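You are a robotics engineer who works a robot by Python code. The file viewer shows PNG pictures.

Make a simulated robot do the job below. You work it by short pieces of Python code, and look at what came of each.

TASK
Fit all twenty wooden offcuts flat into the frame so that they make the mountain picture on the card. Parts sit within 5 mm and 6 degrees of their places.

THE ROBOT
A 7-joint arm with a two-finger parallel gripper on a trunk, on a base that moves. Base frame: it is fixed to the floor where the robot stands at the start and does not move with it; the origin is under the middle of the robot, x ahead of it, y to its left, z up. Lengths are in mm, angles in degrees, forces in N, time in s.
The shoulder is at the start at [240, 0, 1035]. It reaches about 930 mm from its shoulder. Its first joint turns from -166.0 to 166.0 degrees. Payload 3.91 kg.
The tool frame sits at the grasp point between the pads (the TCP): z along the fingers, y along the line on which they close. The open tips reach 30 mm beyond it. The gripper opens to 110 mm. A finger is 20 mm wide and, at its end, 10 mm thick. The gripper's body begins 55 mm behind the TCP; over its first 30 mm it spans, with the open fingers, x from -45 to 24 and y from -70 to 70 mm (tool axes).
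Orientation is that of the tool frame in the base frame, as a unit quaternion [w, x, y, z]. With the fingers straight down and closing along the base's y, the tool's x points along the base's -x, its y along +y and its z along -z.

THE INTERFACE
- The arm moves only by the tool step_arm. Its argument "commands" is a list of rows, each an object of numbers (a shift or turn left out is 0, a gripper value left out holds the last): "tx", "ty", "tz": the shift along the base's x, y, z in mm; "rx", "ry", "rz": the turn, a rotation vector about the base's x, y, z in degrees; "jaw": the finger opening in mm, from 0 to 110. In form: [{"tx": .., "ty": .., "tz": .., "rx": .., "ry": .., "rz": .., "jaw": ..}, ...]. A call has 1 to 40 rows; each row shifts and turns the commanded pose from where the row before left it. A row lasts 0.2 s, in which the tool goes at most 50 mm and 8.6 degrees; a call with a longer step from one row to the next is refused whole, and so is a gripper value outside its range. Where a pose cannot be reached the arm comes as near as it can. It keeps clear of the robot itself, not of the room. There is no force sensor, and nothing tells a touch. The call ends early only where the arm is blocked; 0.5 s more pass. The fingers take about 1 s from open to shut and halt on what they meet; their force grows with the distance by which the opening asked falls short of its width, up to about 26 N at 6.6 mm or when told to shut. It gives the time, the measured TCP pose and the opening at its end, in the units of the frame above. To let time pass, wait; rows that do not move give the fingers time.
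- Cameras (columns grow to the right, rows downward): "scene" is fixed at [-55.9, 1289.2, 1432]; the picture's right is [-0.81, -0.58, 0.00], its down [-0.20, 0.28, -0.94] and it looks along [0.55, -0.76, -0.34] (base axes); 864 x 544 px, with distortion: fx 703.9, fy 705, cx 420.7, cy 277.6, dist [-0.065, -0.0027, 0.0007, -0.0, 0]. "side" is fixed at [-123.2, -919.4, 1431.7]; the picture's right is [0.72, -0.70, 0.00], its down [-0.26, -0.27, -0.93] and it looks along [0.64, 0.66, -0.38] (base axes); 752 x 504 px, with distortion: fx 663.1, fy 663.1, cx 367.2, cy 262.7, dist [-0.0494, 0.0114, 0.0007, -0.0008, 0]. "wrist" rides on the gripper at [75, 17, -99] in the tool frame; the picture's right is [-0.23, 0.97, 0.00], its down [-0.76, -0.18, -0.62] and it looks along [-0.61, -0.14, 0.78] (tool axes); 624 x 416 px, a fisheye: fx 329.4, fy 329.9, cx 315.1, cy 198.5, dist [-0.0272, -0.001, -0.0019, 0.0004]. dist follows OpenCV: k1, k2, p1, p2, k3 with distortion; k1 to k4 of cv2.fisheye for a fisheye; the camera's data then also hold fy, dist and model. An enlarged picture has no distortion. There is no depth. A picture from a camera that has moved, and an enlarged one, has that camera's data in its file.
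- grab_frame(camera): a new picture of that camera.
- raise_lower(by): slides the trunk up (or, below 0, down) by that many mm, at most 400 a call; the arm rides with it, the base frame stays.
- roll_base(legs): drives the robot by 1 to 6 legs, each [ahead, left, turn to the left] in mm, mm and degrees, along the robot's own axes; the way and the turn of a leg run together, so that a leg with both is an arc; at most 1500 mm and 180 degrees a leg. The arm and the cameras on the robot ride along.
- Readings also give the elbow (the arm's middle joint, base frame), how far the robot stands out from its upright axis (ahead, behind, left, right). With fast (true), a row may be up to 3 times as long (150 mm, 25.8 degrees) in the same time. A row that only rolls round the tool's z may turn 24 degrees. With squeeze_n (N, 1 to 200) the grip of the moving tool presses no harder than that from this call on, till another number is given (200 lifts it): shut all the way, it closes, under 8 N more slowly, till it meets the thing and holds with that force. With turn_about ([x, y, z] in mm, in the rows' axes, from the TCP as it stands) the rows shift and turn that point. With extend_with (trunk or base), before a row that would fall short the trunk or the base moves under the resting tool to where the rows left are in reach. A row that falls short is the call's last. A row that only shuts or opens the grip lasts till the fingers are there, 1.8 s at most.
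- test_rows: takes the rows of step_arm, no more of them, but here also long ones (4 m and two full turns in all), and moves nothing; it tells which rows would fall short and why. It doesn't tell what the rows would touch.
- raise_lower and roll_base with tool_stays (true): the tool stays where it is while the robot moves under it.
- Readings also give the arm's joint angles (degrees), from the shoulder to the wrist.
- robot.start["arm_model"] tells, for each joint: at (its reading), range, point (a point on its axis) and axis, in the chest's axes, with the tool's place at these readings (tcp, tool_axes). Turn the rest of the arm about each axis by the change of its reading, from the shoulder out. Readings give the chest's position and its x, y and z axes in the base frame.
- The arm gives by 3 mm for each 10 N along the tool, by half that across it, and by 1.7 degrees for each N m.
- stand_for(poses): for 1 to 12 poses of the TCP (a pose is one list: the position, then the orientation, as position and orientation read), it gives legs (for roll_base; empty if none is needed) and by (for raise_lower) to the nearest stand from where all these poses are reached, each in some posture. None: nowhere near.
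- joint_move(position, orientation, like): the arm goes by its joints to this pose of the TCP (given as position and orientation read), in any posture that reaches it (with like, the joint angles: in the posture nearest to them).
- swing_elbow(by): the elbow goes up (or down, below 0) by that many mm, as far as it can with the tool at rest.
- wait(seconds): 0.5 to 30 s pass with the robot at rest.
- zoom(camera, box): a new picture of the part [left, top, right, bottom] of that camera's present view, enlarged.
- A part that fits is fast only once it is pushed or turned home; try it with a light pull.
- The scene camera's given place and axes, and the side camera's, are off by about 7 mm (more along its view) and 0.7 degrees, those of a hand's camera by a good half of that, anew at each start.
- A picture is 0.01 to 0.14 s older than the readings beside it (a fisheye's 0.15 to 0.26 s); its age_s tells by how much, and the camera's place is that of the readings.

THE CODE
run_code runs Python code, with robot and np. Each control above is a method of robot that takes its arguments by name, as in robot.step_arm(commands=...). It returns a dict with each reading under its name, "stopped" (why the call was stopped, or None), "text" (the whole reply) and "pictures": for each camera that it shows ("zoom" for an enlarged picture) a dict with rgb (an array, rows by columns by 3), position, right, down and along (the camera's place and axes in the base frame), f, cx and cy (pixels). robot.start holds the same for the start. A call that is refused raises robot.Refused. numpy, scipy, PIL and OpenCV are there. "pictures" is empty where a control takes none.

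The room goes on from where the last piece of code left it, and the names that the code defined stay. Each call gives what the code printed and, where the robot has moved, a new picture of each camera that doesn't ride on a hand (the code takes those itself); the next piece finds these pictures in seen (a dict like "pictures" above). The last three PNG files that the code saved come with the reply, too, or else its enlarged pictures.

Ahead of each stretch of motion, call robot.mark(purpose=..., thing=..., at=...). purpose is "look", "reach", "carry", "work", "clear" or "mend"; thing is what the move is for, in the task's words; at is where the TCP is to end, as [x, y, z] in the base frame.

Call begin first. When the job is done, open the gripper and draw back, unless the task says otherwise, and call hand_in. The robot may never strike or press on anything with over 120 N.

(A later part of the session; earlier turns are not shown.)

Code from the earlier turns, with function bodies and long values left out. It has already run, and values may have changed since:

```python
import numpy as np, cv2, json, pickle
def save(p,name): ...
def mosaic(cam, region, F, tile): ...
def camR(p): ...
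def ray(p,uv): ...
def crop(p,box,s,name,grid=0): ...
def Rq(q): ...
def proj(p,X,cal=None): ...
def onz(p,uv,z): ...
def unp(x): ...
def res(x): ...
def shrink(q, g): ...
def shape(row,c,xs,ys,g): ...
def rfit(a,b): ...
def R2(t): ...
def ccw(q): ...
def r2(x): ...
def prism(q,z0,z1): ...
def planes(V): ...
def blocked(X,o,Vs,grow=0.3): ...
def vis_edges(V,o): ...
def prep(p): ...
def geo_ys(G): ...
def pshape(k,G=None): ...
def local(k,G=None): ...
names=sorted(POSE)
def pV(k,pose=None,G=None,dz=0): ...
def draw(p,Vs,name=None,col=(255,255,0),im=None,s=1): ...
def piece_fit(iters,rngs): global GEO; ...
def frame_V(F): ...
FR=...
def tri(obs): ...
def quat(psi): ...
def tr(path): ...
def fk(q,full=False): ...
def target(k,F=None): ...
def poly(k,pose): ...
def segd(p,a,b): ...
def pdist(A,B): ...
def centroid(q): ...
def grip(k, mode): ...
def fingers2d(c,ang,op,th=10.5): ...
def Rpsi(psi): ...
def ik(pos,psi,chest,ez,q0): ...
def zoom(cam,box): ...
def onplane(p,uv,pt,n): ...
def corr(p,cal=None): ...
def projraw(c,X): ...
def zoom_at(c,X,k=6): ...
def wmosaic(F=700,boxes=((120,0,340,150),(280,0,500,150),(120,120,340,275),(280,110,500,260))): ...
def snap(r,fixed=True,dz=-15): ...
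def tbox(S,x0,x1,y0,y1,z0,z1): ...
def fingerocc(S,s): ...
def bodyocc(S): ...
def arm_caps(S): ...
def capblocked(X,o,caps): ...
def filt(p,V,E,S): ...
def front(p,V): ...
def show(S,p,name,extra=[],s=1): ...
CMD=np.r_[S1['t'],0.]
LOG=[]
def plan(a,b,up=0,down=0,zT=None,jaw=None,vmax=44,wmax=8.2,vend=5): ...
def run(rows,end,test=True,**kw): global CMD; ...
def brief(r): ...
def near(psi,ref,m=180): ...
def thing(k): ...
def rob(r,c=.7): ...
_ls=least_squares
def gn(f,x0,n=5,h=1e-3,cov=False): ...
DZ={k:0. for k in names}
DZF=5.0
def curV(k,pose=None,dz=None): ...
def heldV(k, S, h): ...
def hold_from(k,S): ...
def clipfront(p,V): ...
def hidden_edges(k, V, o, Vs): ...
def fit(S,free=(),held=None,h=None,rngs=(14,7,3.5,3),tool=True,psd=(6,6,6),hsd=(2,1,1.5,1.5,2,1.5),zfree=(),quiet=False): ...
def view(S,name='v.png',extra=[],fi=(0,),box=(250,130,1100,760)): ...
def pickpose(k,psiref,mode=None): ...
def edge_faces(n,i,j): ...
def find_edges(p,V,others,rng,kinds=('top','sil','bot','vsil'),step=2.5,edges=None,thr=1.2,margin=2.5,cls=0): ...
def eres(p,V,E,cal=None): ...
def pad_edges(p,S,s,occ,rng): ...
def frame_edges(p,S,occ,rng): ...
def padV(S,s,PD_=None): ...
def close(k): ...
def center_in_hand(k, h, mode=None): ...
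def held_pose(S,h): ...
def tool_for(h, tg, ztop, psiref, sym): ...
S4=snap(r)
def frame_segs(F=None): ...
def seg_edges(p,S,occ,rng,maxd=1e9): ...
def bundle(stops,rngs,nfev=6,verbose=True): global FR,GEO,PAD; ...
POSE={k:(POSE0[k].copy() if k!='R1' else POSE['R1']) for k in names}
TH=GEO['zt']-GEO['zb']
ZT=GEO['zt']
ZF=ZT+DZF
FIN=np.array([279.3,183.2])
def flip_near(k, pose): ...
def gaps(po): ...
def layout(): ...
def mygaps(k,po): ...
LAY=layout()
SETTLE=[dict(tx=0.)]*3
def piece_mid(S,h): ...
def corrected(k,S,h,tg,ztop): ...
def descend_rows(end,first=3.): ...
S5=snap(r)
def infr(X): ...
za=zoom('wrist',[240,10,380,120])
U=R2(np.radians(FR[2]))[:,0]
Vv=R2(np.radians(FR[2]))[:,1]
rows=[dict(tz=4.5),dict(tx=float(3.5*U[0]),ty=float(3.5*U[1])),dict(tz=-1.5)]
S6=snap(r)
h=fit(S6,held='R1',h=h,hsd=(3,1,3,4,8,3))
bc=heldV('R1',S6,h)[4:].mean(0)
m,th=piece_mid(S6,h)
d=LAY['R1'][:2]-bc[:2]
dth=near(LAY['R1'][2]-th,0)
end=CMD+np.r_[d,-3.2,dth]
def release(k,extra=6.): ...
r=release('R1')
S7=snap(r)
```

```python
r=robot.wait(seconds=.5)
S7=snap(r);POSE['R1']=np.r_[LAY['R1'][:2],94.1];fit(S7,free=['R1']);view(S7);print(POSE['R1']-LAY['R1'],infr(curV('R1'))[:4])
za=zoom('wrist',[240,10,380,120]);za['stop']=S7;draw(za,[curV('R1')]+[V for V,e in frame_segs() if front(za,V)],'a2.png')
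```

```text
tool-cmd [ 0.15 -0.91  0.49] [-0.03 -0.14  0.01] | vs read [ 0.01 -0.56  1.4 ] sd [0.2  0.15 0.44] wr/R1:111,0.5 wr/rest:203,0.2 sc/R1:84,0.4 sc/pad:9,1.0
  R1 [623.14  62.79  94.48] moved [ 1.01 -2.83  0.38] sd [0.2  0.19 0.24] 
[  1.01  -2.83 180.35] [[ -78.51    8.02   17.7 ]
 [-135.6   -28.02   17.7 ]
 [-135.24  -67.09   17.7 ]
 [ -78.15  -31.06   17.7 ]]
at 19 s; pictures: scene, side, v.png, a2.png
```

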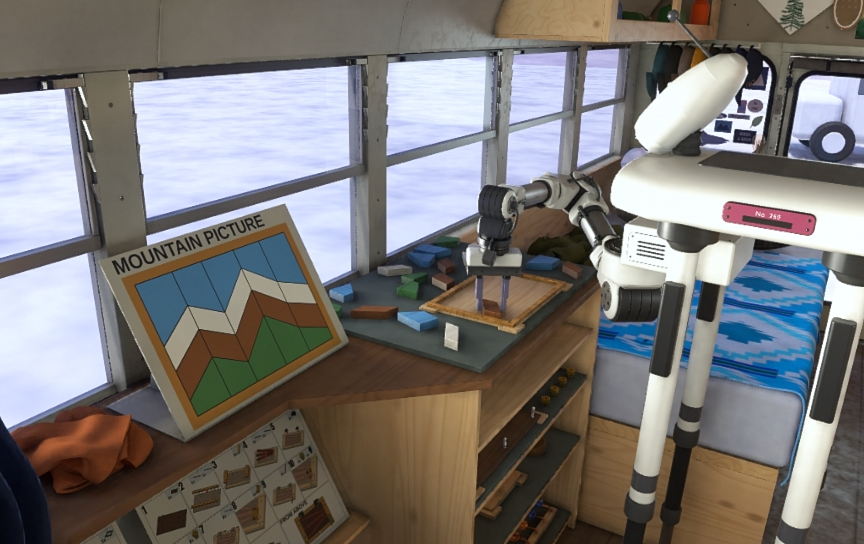

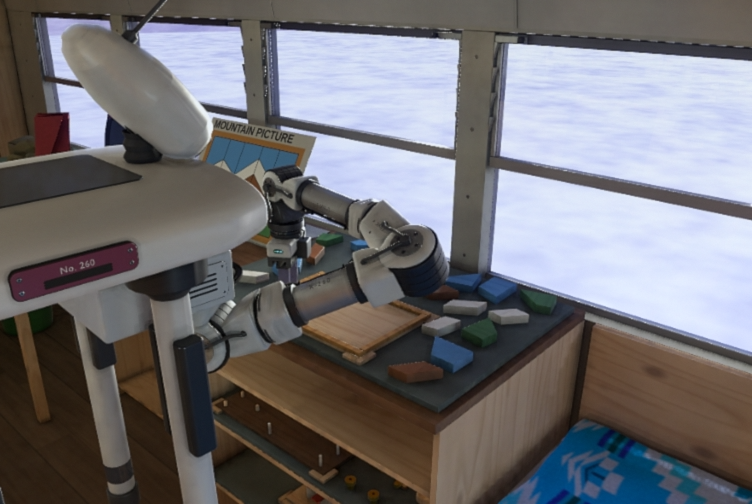

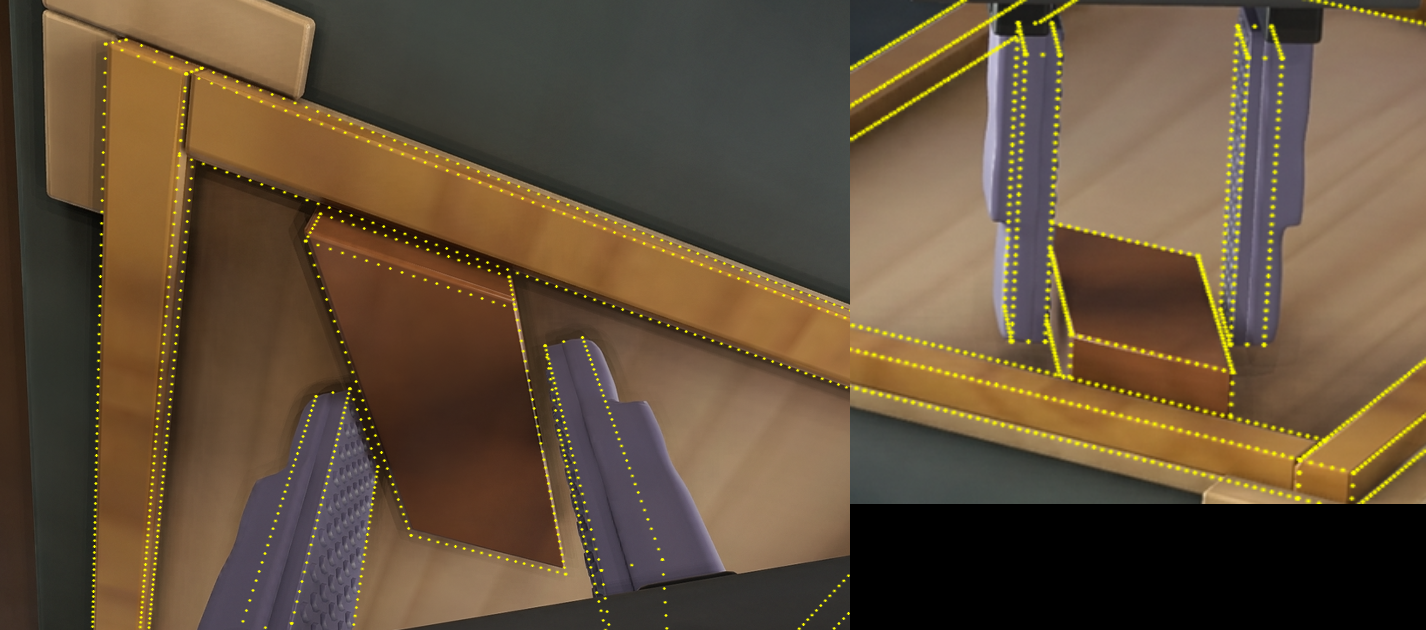

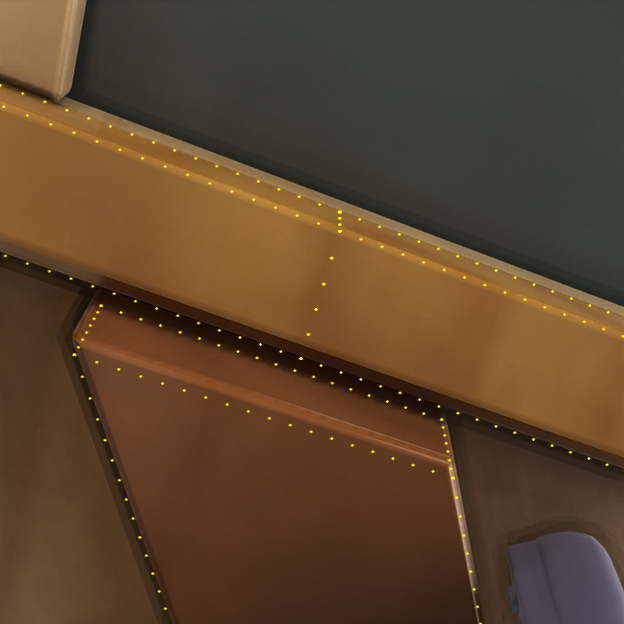

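```python
for dz in(3.5,4.0,4.5):
    DZ['R1']=dz;POSE['R1']=np.r_[LAY['R1'][:2],94.1];fit(S7,free=['R1'],rngs=(8,5,3,3));print(dz,POSE['R1']-LAY['R1'])
DZF=4.;DZ['R1']=4.;ZF=ZT+DZF;FR[7]=FR[6]-10
POSE['R1']=np.r_[LAY['R1'][:2],94.1];fit(S7,free=['R1'],zfree=['R1'],rngs=(8,5,3,3));print(POSE['R1']-LAY['R1'],infr(curV('R1'))[:4]);view(S7)
```

```text
tool-cmd [ 0.01 -1.05  0.04] [-0.03 -0.13  0.01] | vs read [-0.13 -0.7   0.96] sd [0.19 0.13 0.33] wr/R1:125,0.5 wr/rest:202,0.2 sc/R1:78,1.0 sc/pad:10,0.1
  R1 [622.43  62.98  94.48] moved [ 0.3  -2.63  0.38] sd [0.21 0.17 0.2 ] 
3.5 [  0.3   -2.63 180.35]
 tool-cmd [ 0.09 -0.98  0.31] [-0.04 -0.14  0.01] | vs read [-0.05 -0.62  1.23] sd [0.19 0.13 0.34] wr/R1:125,0.5 wr/rest:202,0.1 sc/R1:85,1.0 sc/pad:10,0.6
  R1 [622.52  63.16  94.51] moved [ 0.39 -2.46  0.41] sd [0.21 0.18 0.2 ] 
4.0 [  0.39  -2.46 180.38]
 tool-cmd [ 0.15 -0.9   0.55] [-0.04 -0.15  0.02] | vs read [ 0.01 -0.55  1.46] sd [0.19 0.13 0.36] wr/R1:125,0.5 wr/rest:202,0.2 sc/R1:85,0.5 sc/pad:8,1.3
  R1 [622.57  63.36  94.53] moved [ 0.44 -2.25  0.43] sd [0.21 0.18 0.21] 
4.5 [  0.44  -2.25 180.4 ]
 tool-cmd [ 0.1  -0.97  0.26] [-0.04 -0.12 -0.  ] | vs read [-0.04 -0.62  1.18] sd [0.19 0.15 0.43] wr/R1:111,0.6 wr/rest:202,0.3 sc/R1:86,0.4 sc/pad:10,0.5
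  R1 [621.95  64.43  94.41] moved [-0.18 -1.18  0.31] sd [0.34 0.44 0.3 ] [ 1.42 -0.64  0.2 ]
[ -0.18  -1.18 180.28] [[ -80.19    6.91   17.7 ]
 [-137.32  -29.05   17.7 ]
 [-137.    -68.12   17.7 ]
 [ -79.88  -32.16   17.7 ]]
at 19 s; pictures: v.png
```

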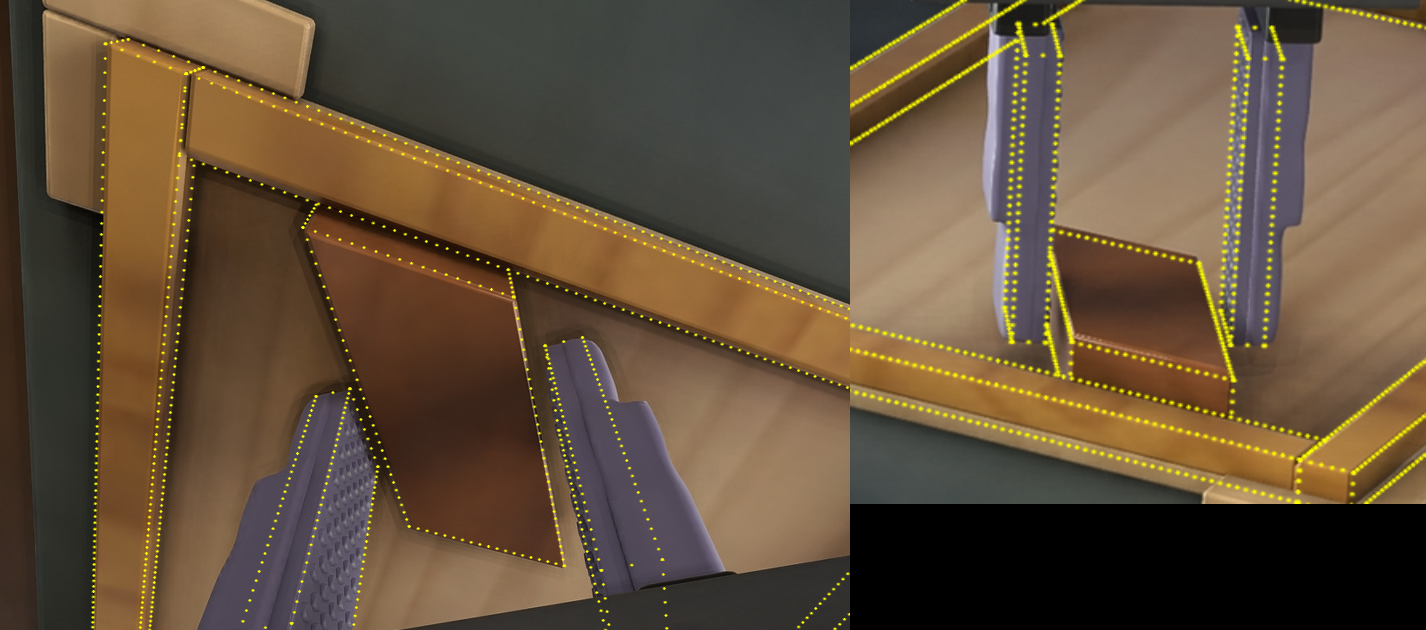

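```python
_fe=find_edges
def find_edges(p,V,others,rng,**kw):
    E=_fe(p,V,others,rng,**kw)
    if len(E) and kw.get('cls',0)==0 and len(V)==8:
        # bottom edges down in the frame lie in shadow beside rails: leave them out
        b=V[4:].mean(0);q=infr(b)[0]
        if abs(q[0])<145 and abs(q[1])<95 and b[2]<FR[6]+1:E=E[E[:,8]!=2]
    return E
for dz in(5,5.5,6,6.5):
    DZ['R1']=dz;POSE['R1']=np.r_[LAY['R1'][:2],94.1];fit(S7,free=['R1'],rngs=(8,5,3,3));print(dz,POSE['R1']-LAY['R1'])
DZ['R1']=6;POSE['R1']=np.r_[LAY['R1'][:2],94.1];fit(S7,free=['R1'],zfree=['R1'],rngs=(8,5,3,3));print(POSE['R1']-LAY['R1'],infr(curV('R1'))[:4]);view(S7)
```

```text
tool-cmd [ 0.18 -0.9   0.5 ] [-0.05 -0.12  0.01] | vs read [ 0.04 -0.55  1.41] sd [0.19 0.14 0.4 ] wr/R1:84,0.3 wr/rest:202,0.2 sc/R1:77,0.8 sc/pad:10,1.0
  R1 [622.26  63.94  94.31] moved [ 0.13 -1.68  0.21] sd [0.31 0.28 0.21] 
5 [  0.13  -1.68 180.18]
 tool-cmd [ 0.18 -0.9   0.47] [-0.05 -0.11  0.  ] | vs read [ 0.04 -0.55  1.39] sd [0.19 0.14 0.4 ] wr/R1:84,0.3 wr/rest:202,0.2 sc/R1:77,0.6 sc/pad:9,1.0
  R1 [622.04  64.39  94.18] moved [-0.09 -1.22  0.08] sd [0.3  0.26 0.22] 
5.5 [ -0.09  -1.22 180.05]
 tool-cmd [ 0.11 -0.97  0.22] [-0.04 -0.1  -0.  ] | vs read [-0.02 -0.62  1.14] sd [0.19 0.14 0.39] wr/R1:84,0.5 wr/rest:202,0.3 sc/R1:77,0.8 sc/pad:10,0.5
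  R1 [621.63  65.01  93.99] moved [-0.5  -0.61 -0.11] sd [0.31 0.26 0.23] 
6 [ -0.5   -0.61 179.86]
 tool-cmd [ 0.16 -0.93  0.36] [-0.04 -0.1  -0.  ] | vs read [ 0.02 -0.58  1.27] sd [0.19 0.14 0.4 ] wr/R1:83,0.4 wr/rest:202,0.3 sc/R1:77,1.0 sc/pad:10,0.8
  R1 [621.54  65.34  93.95] moved [-0.59 -0.28 -0.15] sd [0.32 0.27 0.23] 
6.5 [ -0.59  -0.28 179.82]
 tool-cmd [ 0.03 -1.06 -0.02] [-0.04 -0.1  -0.  ] | vs read [-0.11 -0.7   0.9 ] sd [0.21 0.16 0.48] wr/R1:84,0.5 wr/rest:202,0.2 sc/R1:76,0.5 sc/pad:10,0.3
  R1 [621.88  64.79  94.62] moved [-0.25 -0.82  0.52] sd [0.35 0.49 0.37] [-0.37 -0.25 -0.44]
[ -0.25  -0.82 180.49] [[ -80.69    6.97   19.7 ]
 [-137.69  -29.2    19.7 ]
 [-137.23  -68.27   19.7 ]
 [ -80.23  -32.1    19.7 ]]
at 19 s; pictures: v.png
```

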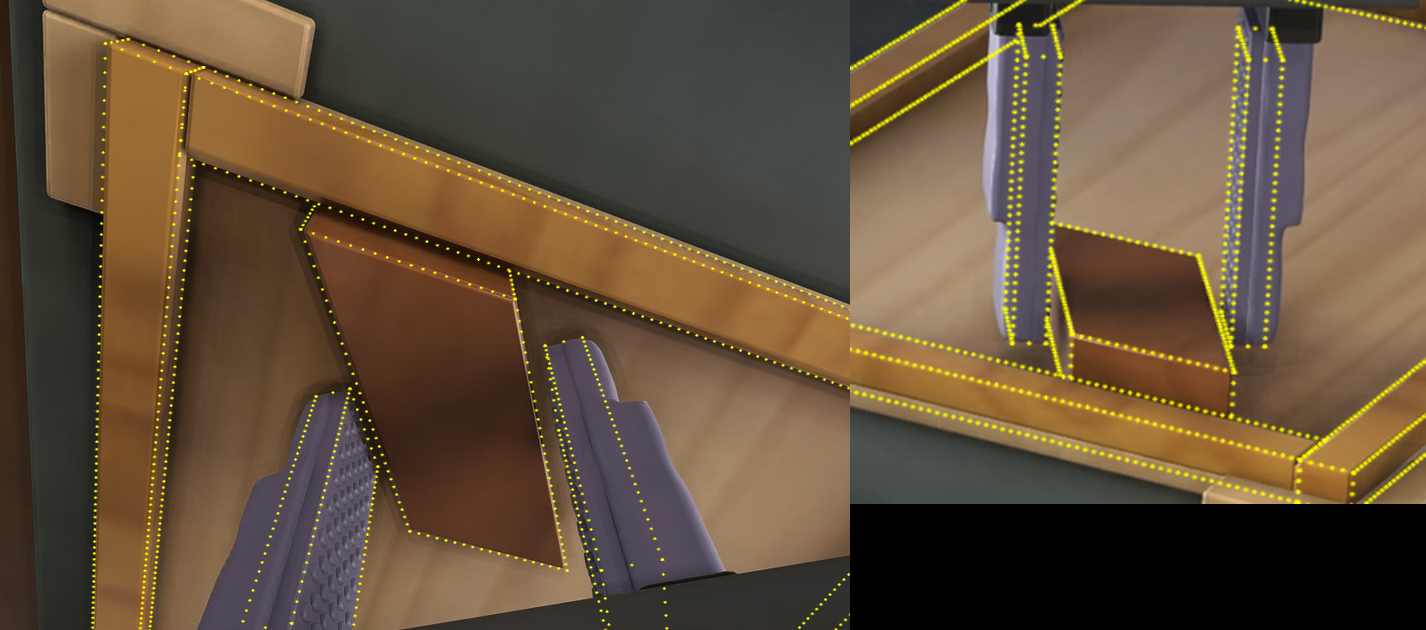

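```python
DZF=5.7;DZ['R1']=DZF;ZF=ZT+DZF;FR[7]=ZF-TH
POSE['R1']=np.r_[LAY['R1'][:2],94.1];fit(S7,free=['R1'],rngs=(8,5,3,3),quiet=True);PLACED=['R1']
DT=[(np.array([934,75.]),np.array([.9,-.4,-1.0,.15])),(np.array([888,135.]),np.array([-.1,-1.,-1.5,0])),(np.array([622,65.]),np.array([.6,-1.3,0,.05]))]
def bias(xy):
    w=np.array([np.exp(-.5*(np.linalg.norm(a-xy[:2])/120)**2)+.02 for a,b in DT]);return w@np.array([b for a,b in DT])/w.sum()
def learn(S):DT.append((CMD[:2].copy(),np.r_[S['dt'],S['dr'][2]]))
def mode_of(k):return 'LR' if k[0] in 'GB' else 'TB'
def pickpose(k,psiref):
    c,a,w,ov=grip(k,mode_of(k));po=POSE[k]
    return R2(np.radians(po[2]))@c+po[:2],near(a+po[2]-90,psiref),w
def clearance(c,psi,op,skip,frame=False,among=None):
    fs=fingers2d(c,psi+90,op)
    return sorted([(round(float(min(pdist(f,poly(o,POSE[o])) for f in fs)),1),o) for o in (among or names) if o!=skip])[:2]
def survey(ks,S=None,rngs=(6,3,3),save_=None):
    # planar refit of pieces from the fixed cameras alone
    out={}
    c=np.mean([np.r_[POSE[k][:2],ZT] for k in ks],0);ims=[zoom_at(cn,c) for cn in('scene','side')]
    for k in ks:
        p0=POSE[k].copy();x=p0.copy()
        for rng in rngs:
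            V=curV(k,x);ob=[]
            for p in ims:
                if k=='G2' and p['cam']=='scene' and DZ[k]==0:continue
                occ=[curV(a) for a in names if a!=k and np.linalg.norm(POSE[a][:2]-x[:2])<140]+frame_V(FR)+(fingerocc(S,1)+fingerocc(S,-1)+bodyocc(S) if S else [])
                ob.append((p,filt(p,V,find_edges(p,V,occ,rng),S)))
            x=gn(lambda y:np.r_[np.concatenate([rob(eres(p,curV(k,y),E),1.5)/2 for p,E in ob]),(y-p0)/[2,2,3]],x)
        out[k]=(x,[(len(E),round(float(np.median(np.abs(eres(p,curV(k,x),E)/E[:,7]))),2) if len(E) else 0) for p,E in ob])
    return out,ims
def reach(k,psiref,depth,margin=6.,hover=False,up=14,zT=912):
    c,psi,w=pickpose(k,psiref);cl=clearance(c,psi,w+2*margin,k)
    end=np.r_[c,ZT-depth+30,psi]-bias(c)
    robot.mark(purpose='reach',thing=thing(k),at=end[:3].tolist())
    if hover:end[2]+=depth+3
    rows,Q=plan(CMD,end,up=up,down=(8 if hover else depth+9),zT=zT,jaw=w+2*margin)
    r=run(rows+SETTLE,end);print('reach',k,'finger clearance',cl,'rows',len(rows));brief(r)
    S=snap(r);fit(S,free=[k]);learn(S);return S
def grip_err(k,S):
    c,psi,w=pickpose(k,CMD[3]);e=S['R'].T@(np.r_[c,ZT]-S['t']);return e[0],e[1],30-e[2],psi-CMD[3]-S['dr'][2]
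def grab(k,S):
    ex,ey,dep,ea=grip_err(k,S);print('grip error x %.1f y %.1f depth %.1f yaw %.1f'%(ex,ey,dep,ea))
    assert S['q'].get(('wr',k),(0,9))[0]>35 and S['q'][('wr',k)][1]<1.0 and abs(ex)<3 and abs(ey)<3 and 3.4<dep<9.5
    r=close(k);S2_=snap(r);h=center_in_hand(k,hold_from(k,S));t,th,_=held_pose(S,h);POSE[k]=np.r_[t[:2],th]
    fit(S2_,free=[k],rngs=(8,5,3,3),quiet=True);h=hold_from(k,S2_);S2_['held']=k;S2_['h']=h
    print('closed',r['grip_width'],'expected %.1f'%grip(k,mode_of(k))[2],'in hand',h[1],'depth %.2f'%(30-h[1][2]),S2_['q'].get(('wr',k)))
    assert abs(r['grip_width']-grip(k,mode_of(k))[2]+.5)<1.6
    return S2_,h
S=reach('R2',-35,7);view(S)
o,ims=survey(['R1'],S);print(o,POSE['R1'])
```

```text
reach R2 finger clearance [(12.9, 'B3'), (21.0, 'W1')] rows 13
t 21.9 cmd [ 863.38 -127.4   873.49  -35.24] read-cmd [ 2.42  2.   -0.79] [-0.25 -0.04 -0.14] op 46.0 j [57.9, 105.1, -78.1, 95.0, -73.9, 100.2, -104.4] elbow [571.5, -327.6, 1009.4] chest z 904.9
 tool-cmd [ 1.97  2.1  -0.83] [-0.17  0.04 -0.09] | vs read [0.05 0.09 0.15] sd [0.12 0.14 0.15] wr/rest:181,0.3 wr/R2:111,0.4 sc/R2:113,0.1 sc/pad:143,0.4
  R2 [ 863.8  -127.84  173.9 ] moved [-0.15  0.26 -0.1 ] sd [0.16 0.18 0.25] 
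{'R1': (array([622.21,  64.71,  93.63]), [(95, 0.58), (0, 0)])} [621.82  64.69  94.07]
at 22 s; pictures: scene, side, v.png
```

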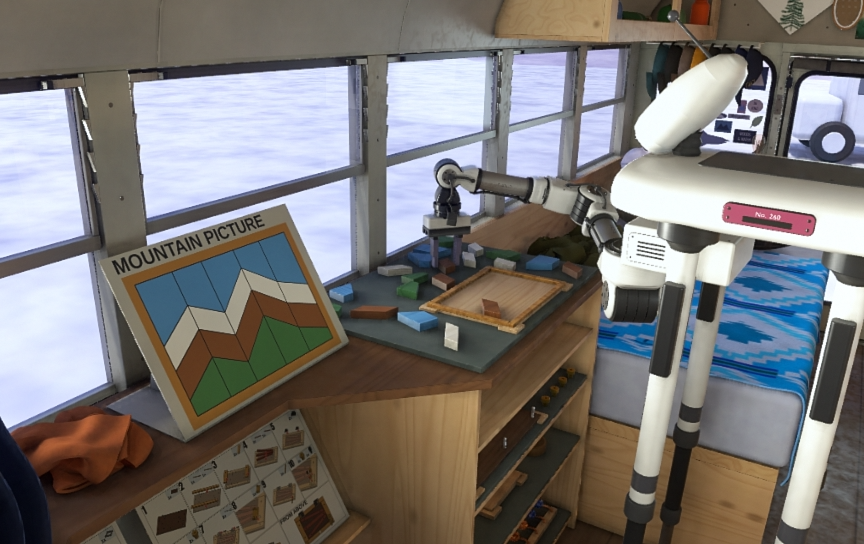

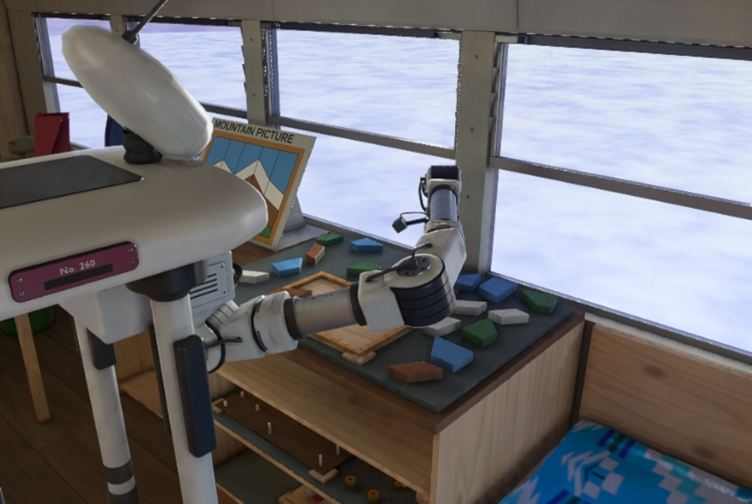

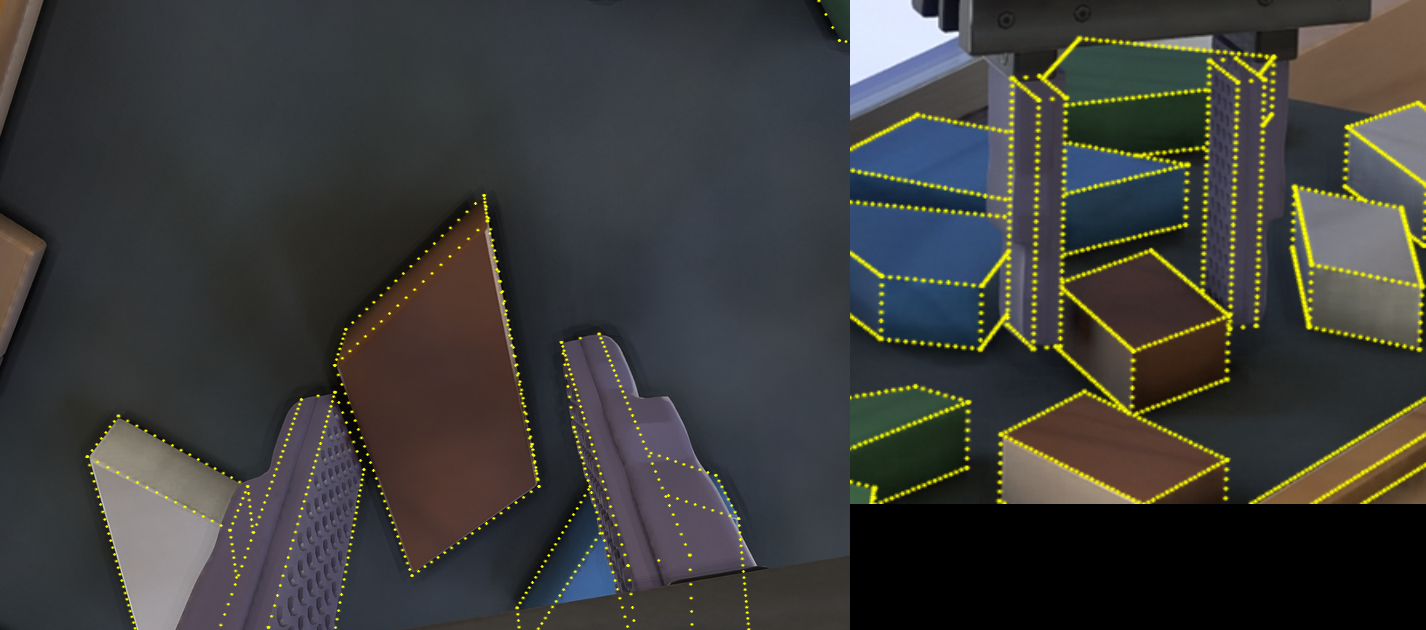

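```python
for c,r_ in LOG:
    T,Rt=fk(r_['joint angles']);A_=np.array(r_['chest axes']).T
    print(c,'read-cmd',np.array(r_['position'])-c[:3],'fk-cmd',A_@T+r_['chest position']-c[:3],r_['chest position'],r_['robot x, y, heading'],A_[1,0],A_[2,0],r_['joint angles'])
print(LOG[-1][1].keys())
```

```text
[934.38  74.59 891.56 -49.96] read-cmd [ 1.62 -0.39 -0.56] fk-cmd [ 0.81  0.1  -1.12] [260.6, -51.1, 905.1] [121.3, -51.4, 0.0] 0.0 0.0 [26.5, 108.6, -84.7, 73.7, -73.4, 100.1, -80.6]
[888.15 135.23 873.69 -49.71] read-cmd [-1.75 -1.23 -1.19] fk-cmd [ 0.13 -0.43 -1.49] [260.7, -51.1, 905.1] [121.3, -51.4, 0.0] -0.0001 -0.0001 [24.3, 108.3, -84.6, 83.2, -72.4, 97.3, -69.2]
[622.56  65.23 898.31 -54.26] read-cmd [ 0.94 -2.03  0.29] fk-cmd [ 1.43 -1.3  -0.54] [260.7, -51.1, 905.1] [121.3, -51.4, 0.0] -0.0001 0.0 [51.2, 109.8, -59.9, 133.6, -55.1, 96.3, -35.9]
[621.23  67.34 877.68 -54.08] read-cmd [-0.43 -2.54  3.72] fk-cmd [ 0.41 -0.92  2.75] [260.5, -51.3, 905.1] [121.3, -51.4, 0.0] -0.0001 0.0003 [50.8, 109.1, -62.1, 135.5, -57.1, 94.5, -34.9]
[621.48  63.85 880.68 -54.08] read-cmd [-0.38 -0.25 -0.48] fk-cmd [ 0.2   0.53 -0.06] [260.7, -51.1, 905.1] [121.3, -51.4, 0.0] -0.0001 0.0 [51.2, 108.9, -61.9, 135.6, -57.0, 94.7, -35.2]
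[621.88  65.83 877.48 -54.17] read-cmd [-0.08  0.87  2.42] fk-cmd [-0.02  0.47  0.69] [260.6, -51.1, 905.1] [121.3, -51.4, 0.0] 0.0 0.0001 [50.8, 109.0, -62.4, 135.7, -57.4, 94.4, -34.9]
[ 863.38 -127.4   873.49  -35.24] read-cmd [ 2.42  2.   -0.79] fk-cmd [1.09 1.08 0.23] [259.8, -52.4, 904.9] [121.3, -51.4, 0.0] -0.0001 0.0 [57.9, 105.1, -78.1, 95.0, -73.9, 100.2, -104.4]
dict_keys(['stopped', 'text', 'time_s', 'position', 'orientation', 'grip_width', 'joint angles', 'elbow', "joints allow a turn about the tool's z of", 'trunk travel left (down, up)', 'robot x, y, heading', 'stands out', 'chest position', 'chest axes', 'pictures'])
at 22 s; pictures: none, as the robot has not moved
```

```python
POSE['R1']=np.array([622.0,64.7,93.9])
GT={}
def layout(tight=None):
    # tight: pairs that are slid snug need little room; pairs round a hole need as much as there is
    fr=[k for k in names if k not in PLACED];nom={k:target(k) for k in names}
    def po(x):
        d={k:flip_near(k,POSE[k]) for k in PLACED};d.update({k:nom[k]+x[3*i:3*i+3] for i,k in enumerate(fr)});return d
    def f(x):
        g=gaps(po(x));return np.r_[np.concatenate([np.exp(-(v-GT.get(a,1.3))/.8) for a,v in g.items()]),x*np.tile([.15,.15,.6],len(fr))]
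    x=_ls(f,np.zeros(3*len(fr))).x;return po(x)
for a in [('R1','R2'),('R2','R3'),('R3','R4'),('W1','W2'),('W2','W3'),('W3','W4'),('W1','wallL'),('G1','wallL'),('B1','wallL'),('G5','wallR'),('B5','wallR')]+[('R%d'%i,'W%d'%i) for i in range(1,6)]:GT[a]=.5
def uv(du,dv):return du*U+dv*Vv
def report(k,S,h):
    m,th=piece_mid(S,h);po={a:flip_near(a,POSE[a]) for a in PLACED};po[k]=flip_near(k,np.r_[m[:2],th])
    d=(m[:2]-LAY[k][:2]);R=S['R']@h[0]
    print('  %s off target u %.2f v %.2f yaw %.2f; bottom above floor %.2f; tips above neighbours %.2f; tilt'%(k,d@U,d@Vv,near(th-LAY[k][2],0),m[2]+TH/2-ZF,S['t'][2]-30-ZF),np.degrees(R[:2,2]),'gaps',mygaps(k,po))
HT=(.35,.3,.35,.5,.5,.4)
def look(k,h,r,hsd=HT):
    S=snap(r);h=fit(S,held=k,h=h,hsd=hsd);report(k,S,h);return S,h
def carry(k,h,psiref,off=(0,0),above=4.,zT=925):
    global LAY
    LAY=layout();print('target gaps',mygaps(k,LAY),'from nominal',LAY[k]-target(k))
    tg=LAY[k].copy();tg[:2]+=uv(*off)
    end=tool_for(h,tg,ZF+TH+above,psiref,k[0] in 'WR');end-=bias(end)
    robot.mark(purpose='carry',thing=thing(k),at=(end[:3]-[0,0,TH+above]).tolist())
    rows,Q=plan(CMD,end,up=22,down=14,zT=zT)
    r=run(rows+SETTLE,end);print('carry rows',len(rows));brief(r)
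    S,h=look(k,h,r);learn(S);return S,h
def lower(k,S,h,off=(0,0),gap=1.0,first=3.):
    tg=LAY[k].copy();tg[:2]+=uv(*off)
    end=corrected(k,S,h,tg,ZF+gap);print('lower by',end-CMD)
    r=run(descend_rows(end,first)+SETTLE,end);S,h=look(k,h,r);learn(S);return S,h
def slide(k,S,h,gap=0.,off=(0,0)):
    tg=LAY[k].copy();tg[:2]+=uv(*off)
    end=corrected(k,S,h,tg,ZF+gap);d=end-CMD;print('slide by',d)
    rows=[dict(tx=float(d[0]*a),ty=float(d[1]*a),tz=float(d[2]*b),rz=float(d[3]*a)) for a,b in((.65,.3),(.35,.7))]
    r=run(rows+SETTLE,end);return look(k,h,r)
k='R2';Sg,h=grab(k,S)
S,h=carry(k,h,-115,off=(4,0));view(S,'v0.png')
S,h=lower(k,S,h,off=(4,0));view(S)
```

```text
grip error x -0.2 y -2.9 depth 6.8 yaw 0.1
closed 33.4 expected 34.2 in hand [-0.14 -0.01 23.46] depth 6.54 (68, 0.26)
target gaps {'R1': [0.6, 0.7], 'G2': [1.3, 1.4], 'R3': [0.7, 0.7], 'W2': [0.5, 0.6]} from nominal [ 0.14 -0.31  0.06]
carry rows 16
t 27.2 cmd [ 629.81    8.13  900.58 -115.26] read-cmd [-0.11  0.97 -0.98] [-0.04 -0.16 -0.06] op 33.4 j [64.1, 111.2, -58.6, 134.8, -53.2, 95.2, 13.7] elbow [533.0, -331.0, 1049.9] chest z 904.9
 tool-cmd [ 0.96 -0.53 -0.66] [ 0.   -0.05 -0.07] | vs read [ 0.4  -1.07  0.24] sd [0.21 0.17 0.23] wr/rest:178,0.9 wr/R2:68,0.6 sc/R2:93,0.2 sc/pad:130,0.5
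  in hand R2 [-0.17 -0.08 23.76] change [-0.03 -0.07  0.31] [-0.01  0.11 -0.13] sd [0.19 0.12 0.24 0.42 0.32 0.22]
  R2 off target u 3.60 v 0.27 yaw 0.02; bottom above floor 20.96; tips above neighbours 14.72; tilt [-0.27 -0.11] gaps {'R1': [4.2, 4.3]}
lower by [ -0.24  -0.42 -19.96  -0.02]
 tool-cmd [ 0.55 -1.24 -0.28] [-0.15 -0.07 -0.07] | vs read [ 0.28 -1.86 -0.31] sd [0.2  0.11 0.22] wr/rest:163,0.7 wr/R2:53,0.3 sc/R2:50,0.6 sc/pad:128,0.6
  in hand R2 [-0.02 -0.   24.03] change [0.15 0.08 0.27] [0.1  0.03 0.02] sd [0.24 0.11 0.24 0.45 0.35 0.21]
  R2 off target u 4.65 v -0.33 yaw -0.02; bottom above floor 1.12; tips above neighbours -4.85; tilt [-0.22 -0.03] gaps {'R1': [5.3, 5.4]}
at 29 s; pictures: scene, side, v0.png, v.png
```

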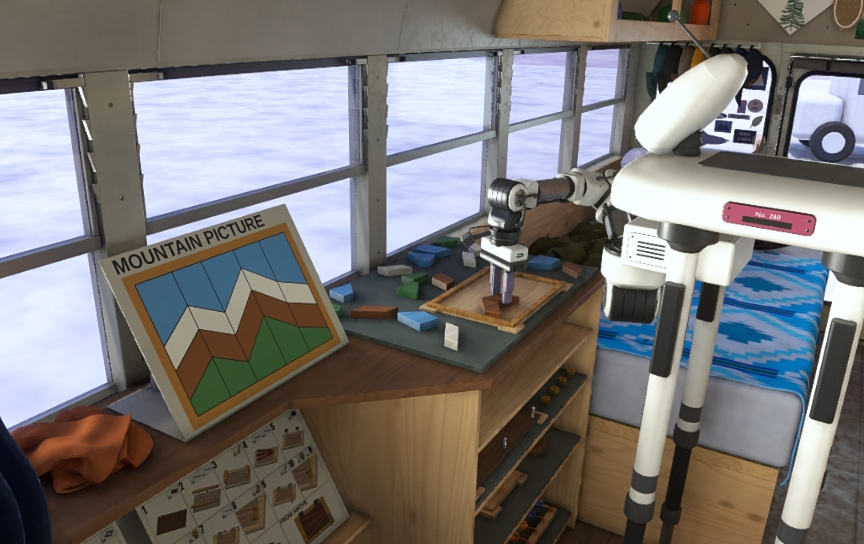

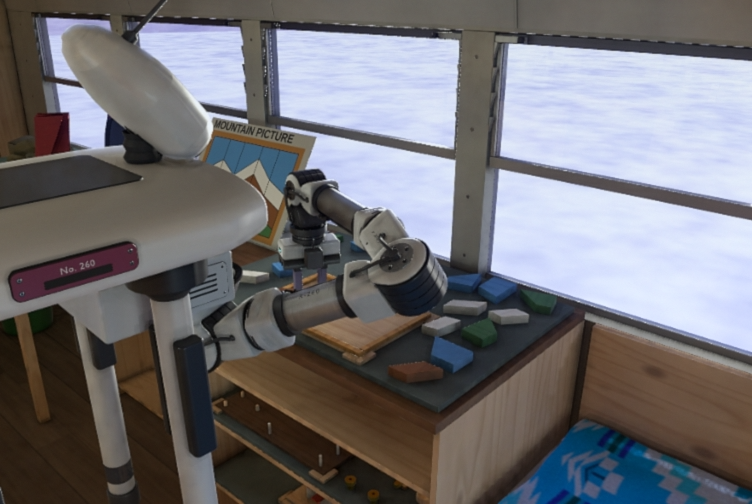

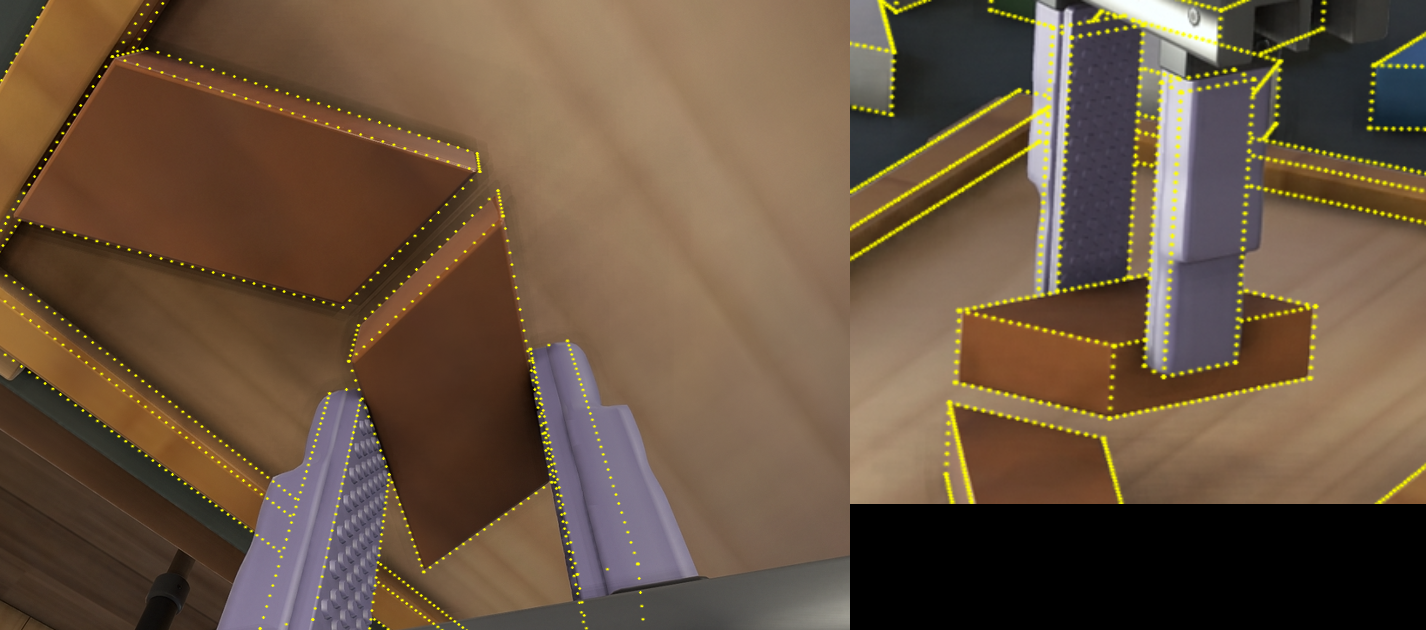

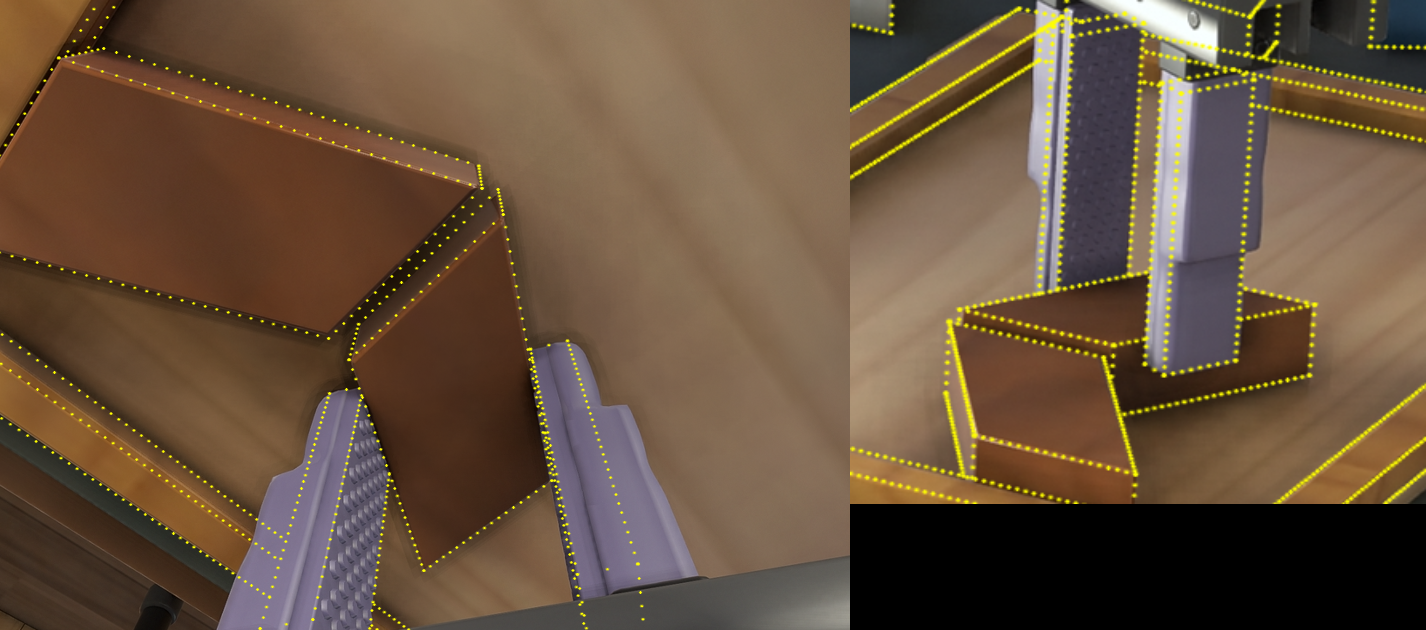

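```python
def neighbours(k,d=100):return [a for a in PLACED if np.linalg.norm(POSE[a][:2]-target(k)[:2])<d]
def look(k,h,r,hsd=HT,S=None,rngs=(12,6,3.5,3)):
    S=S or snap(r);nb=neighbours(k,85);P0={a:POSE[a].copy() for a in nb}
    h=fit(S,held=k,h=h,hsd=hsd,free=nb,psd=(.5,.5,.5),quiet=True,rngs=rngs)
    print(' dt',S['dt'],S['dr'],'vs read',S['t']-S['t0'],'depth %.2f'%(30-h[1][2]),' '.join('%s/%s:%d,%.1f'%(*a,*b) for a,b in S['q'].items()),{a:(POSE[a]-P0[a]).round(1).tolist() for a in nb if np.abs(POSE[a]-P0[a]).max()>.25})
    report(k,S,h);return S,h
S,h=look('R2',h,None,S=S);S,h=look('R2',h,None,S=S);print(POSE['R1'],infr(curV('R1'))[:4]);view(S)
```

```text
dt [ 0.6  -1.38 -0.26] [-0.11 -0.09  0.05] vs read [ 0.33 -2.01 -0.29] depth 5.88 wr/R1:84,0.1 wr/R2:54,0.1 wr/rest:79,0.6 sc/R1:95,0.5 sc/R2:50,0.6 sc/pad:128,0.7 {'R1': [-0.0, -0.2, 0.3]}
  R2 off target u 4.77 v -0.26 yaw 0.09; bottom above floor 1.05; tips above neighbours -4.83; tilt [-0.16 -0.08] gaps {'R1': [5.4, 5.3]}
 dt [ 0.61 -1.39 -0.24] [-0.11 -0.1   0.06] vs read [ 0.35 -2.01 -0.28] depth 5.84 wr/R1:84,0.1 wr/R2:53,0.1 wr/rest:78,0.5 sc/R1:95,0.5 sc/R2:50,0.6 sc/pad:129,0.6 {}
  R2 off target u 4.79 v -0.26 yaw 0.10; bottom above floor 1.03; tips above neighbours -4.82; tilt [-0.11 -0.09] gaps {'R1': [5.4, 5.3]}
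[621.98  64.53  94.26] [[ -80.18    6.87   17.7 ]
 [-137.41  -28.94   17.7 ]
 [-137.2   -68.01   17.7 ]
 [ -79.97  -32.2    17.7 ]]
at 29 s; pictures: v.png
```

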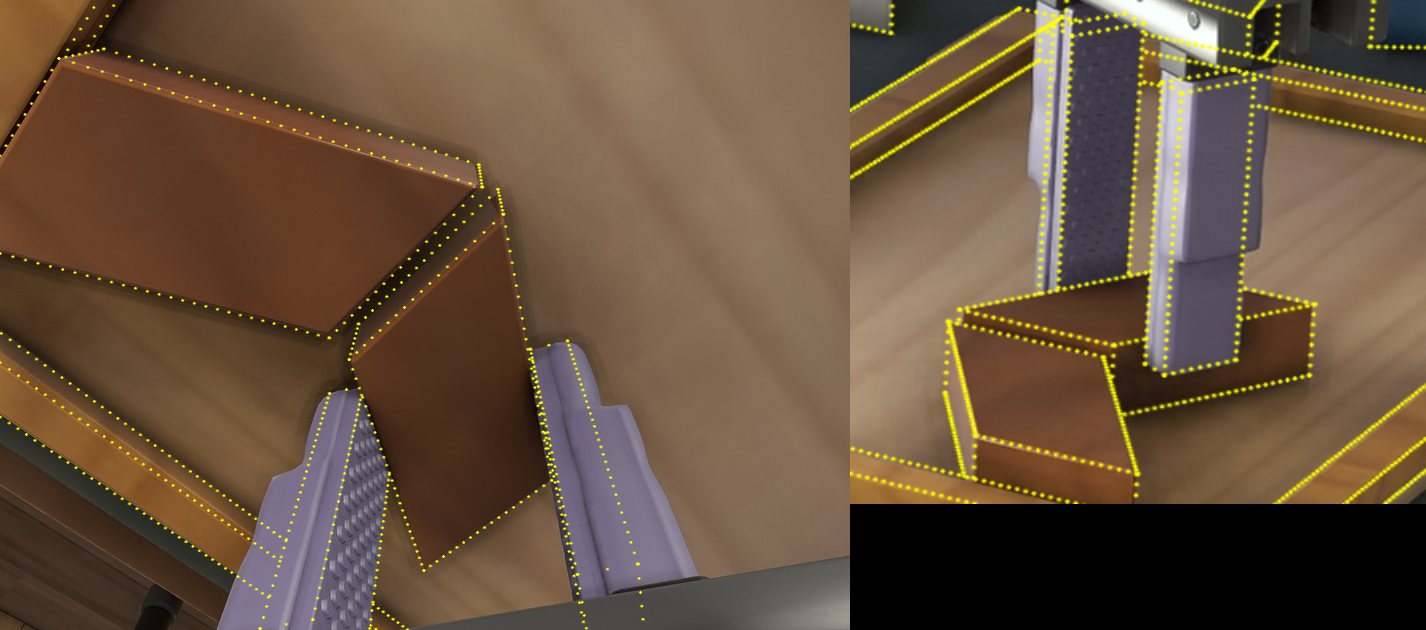

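```python
PLACED=[];LAY=layout();PLACED=['R1'];print(LAY['R2']-target('R2'),mygaps('R1',LAY),mygaps('R2',LAY))
S,h=slide('R2',S,h,off=(-.4,0));view(S)
```

```text
[0.09 0.14 0.08] {'G1': [1.4, 1.4], 'wallL': [1.6, 1.6], 'R2': [0.8, 0.8], 'W1': [0.6, 0.5]} {'G2': [1.3, 1.4], 'R1': [0.8, 0.8], 'R3': [0.8, 0.8], 'W2': [0.6, 0.6]}
slide by [-0.15  5.64 -1.03 -0.08]
 dt [-0.04 -1.34 -0.1 ] [-0.03 -0.08  0.2 ] vs read [-0.29 -0.74 -0.04] depth 5.79 wr/R1:69,0.1 wr/R2:38,0.1 wr/rest:83,0.4 sc/R1:80,0.6 sc/R2:34,0.6 sc/pad:129,0.3 {}
  R2 off target u -0.49 v -0.70 yaw 0.14; bottom above floor 0.09; tips above neighbours -5.70; tilt [ 0.03 -0.16] gaps {'R1': [-0.2, -0.3]}
at 30 s; pictures: scene, side, v.png
```

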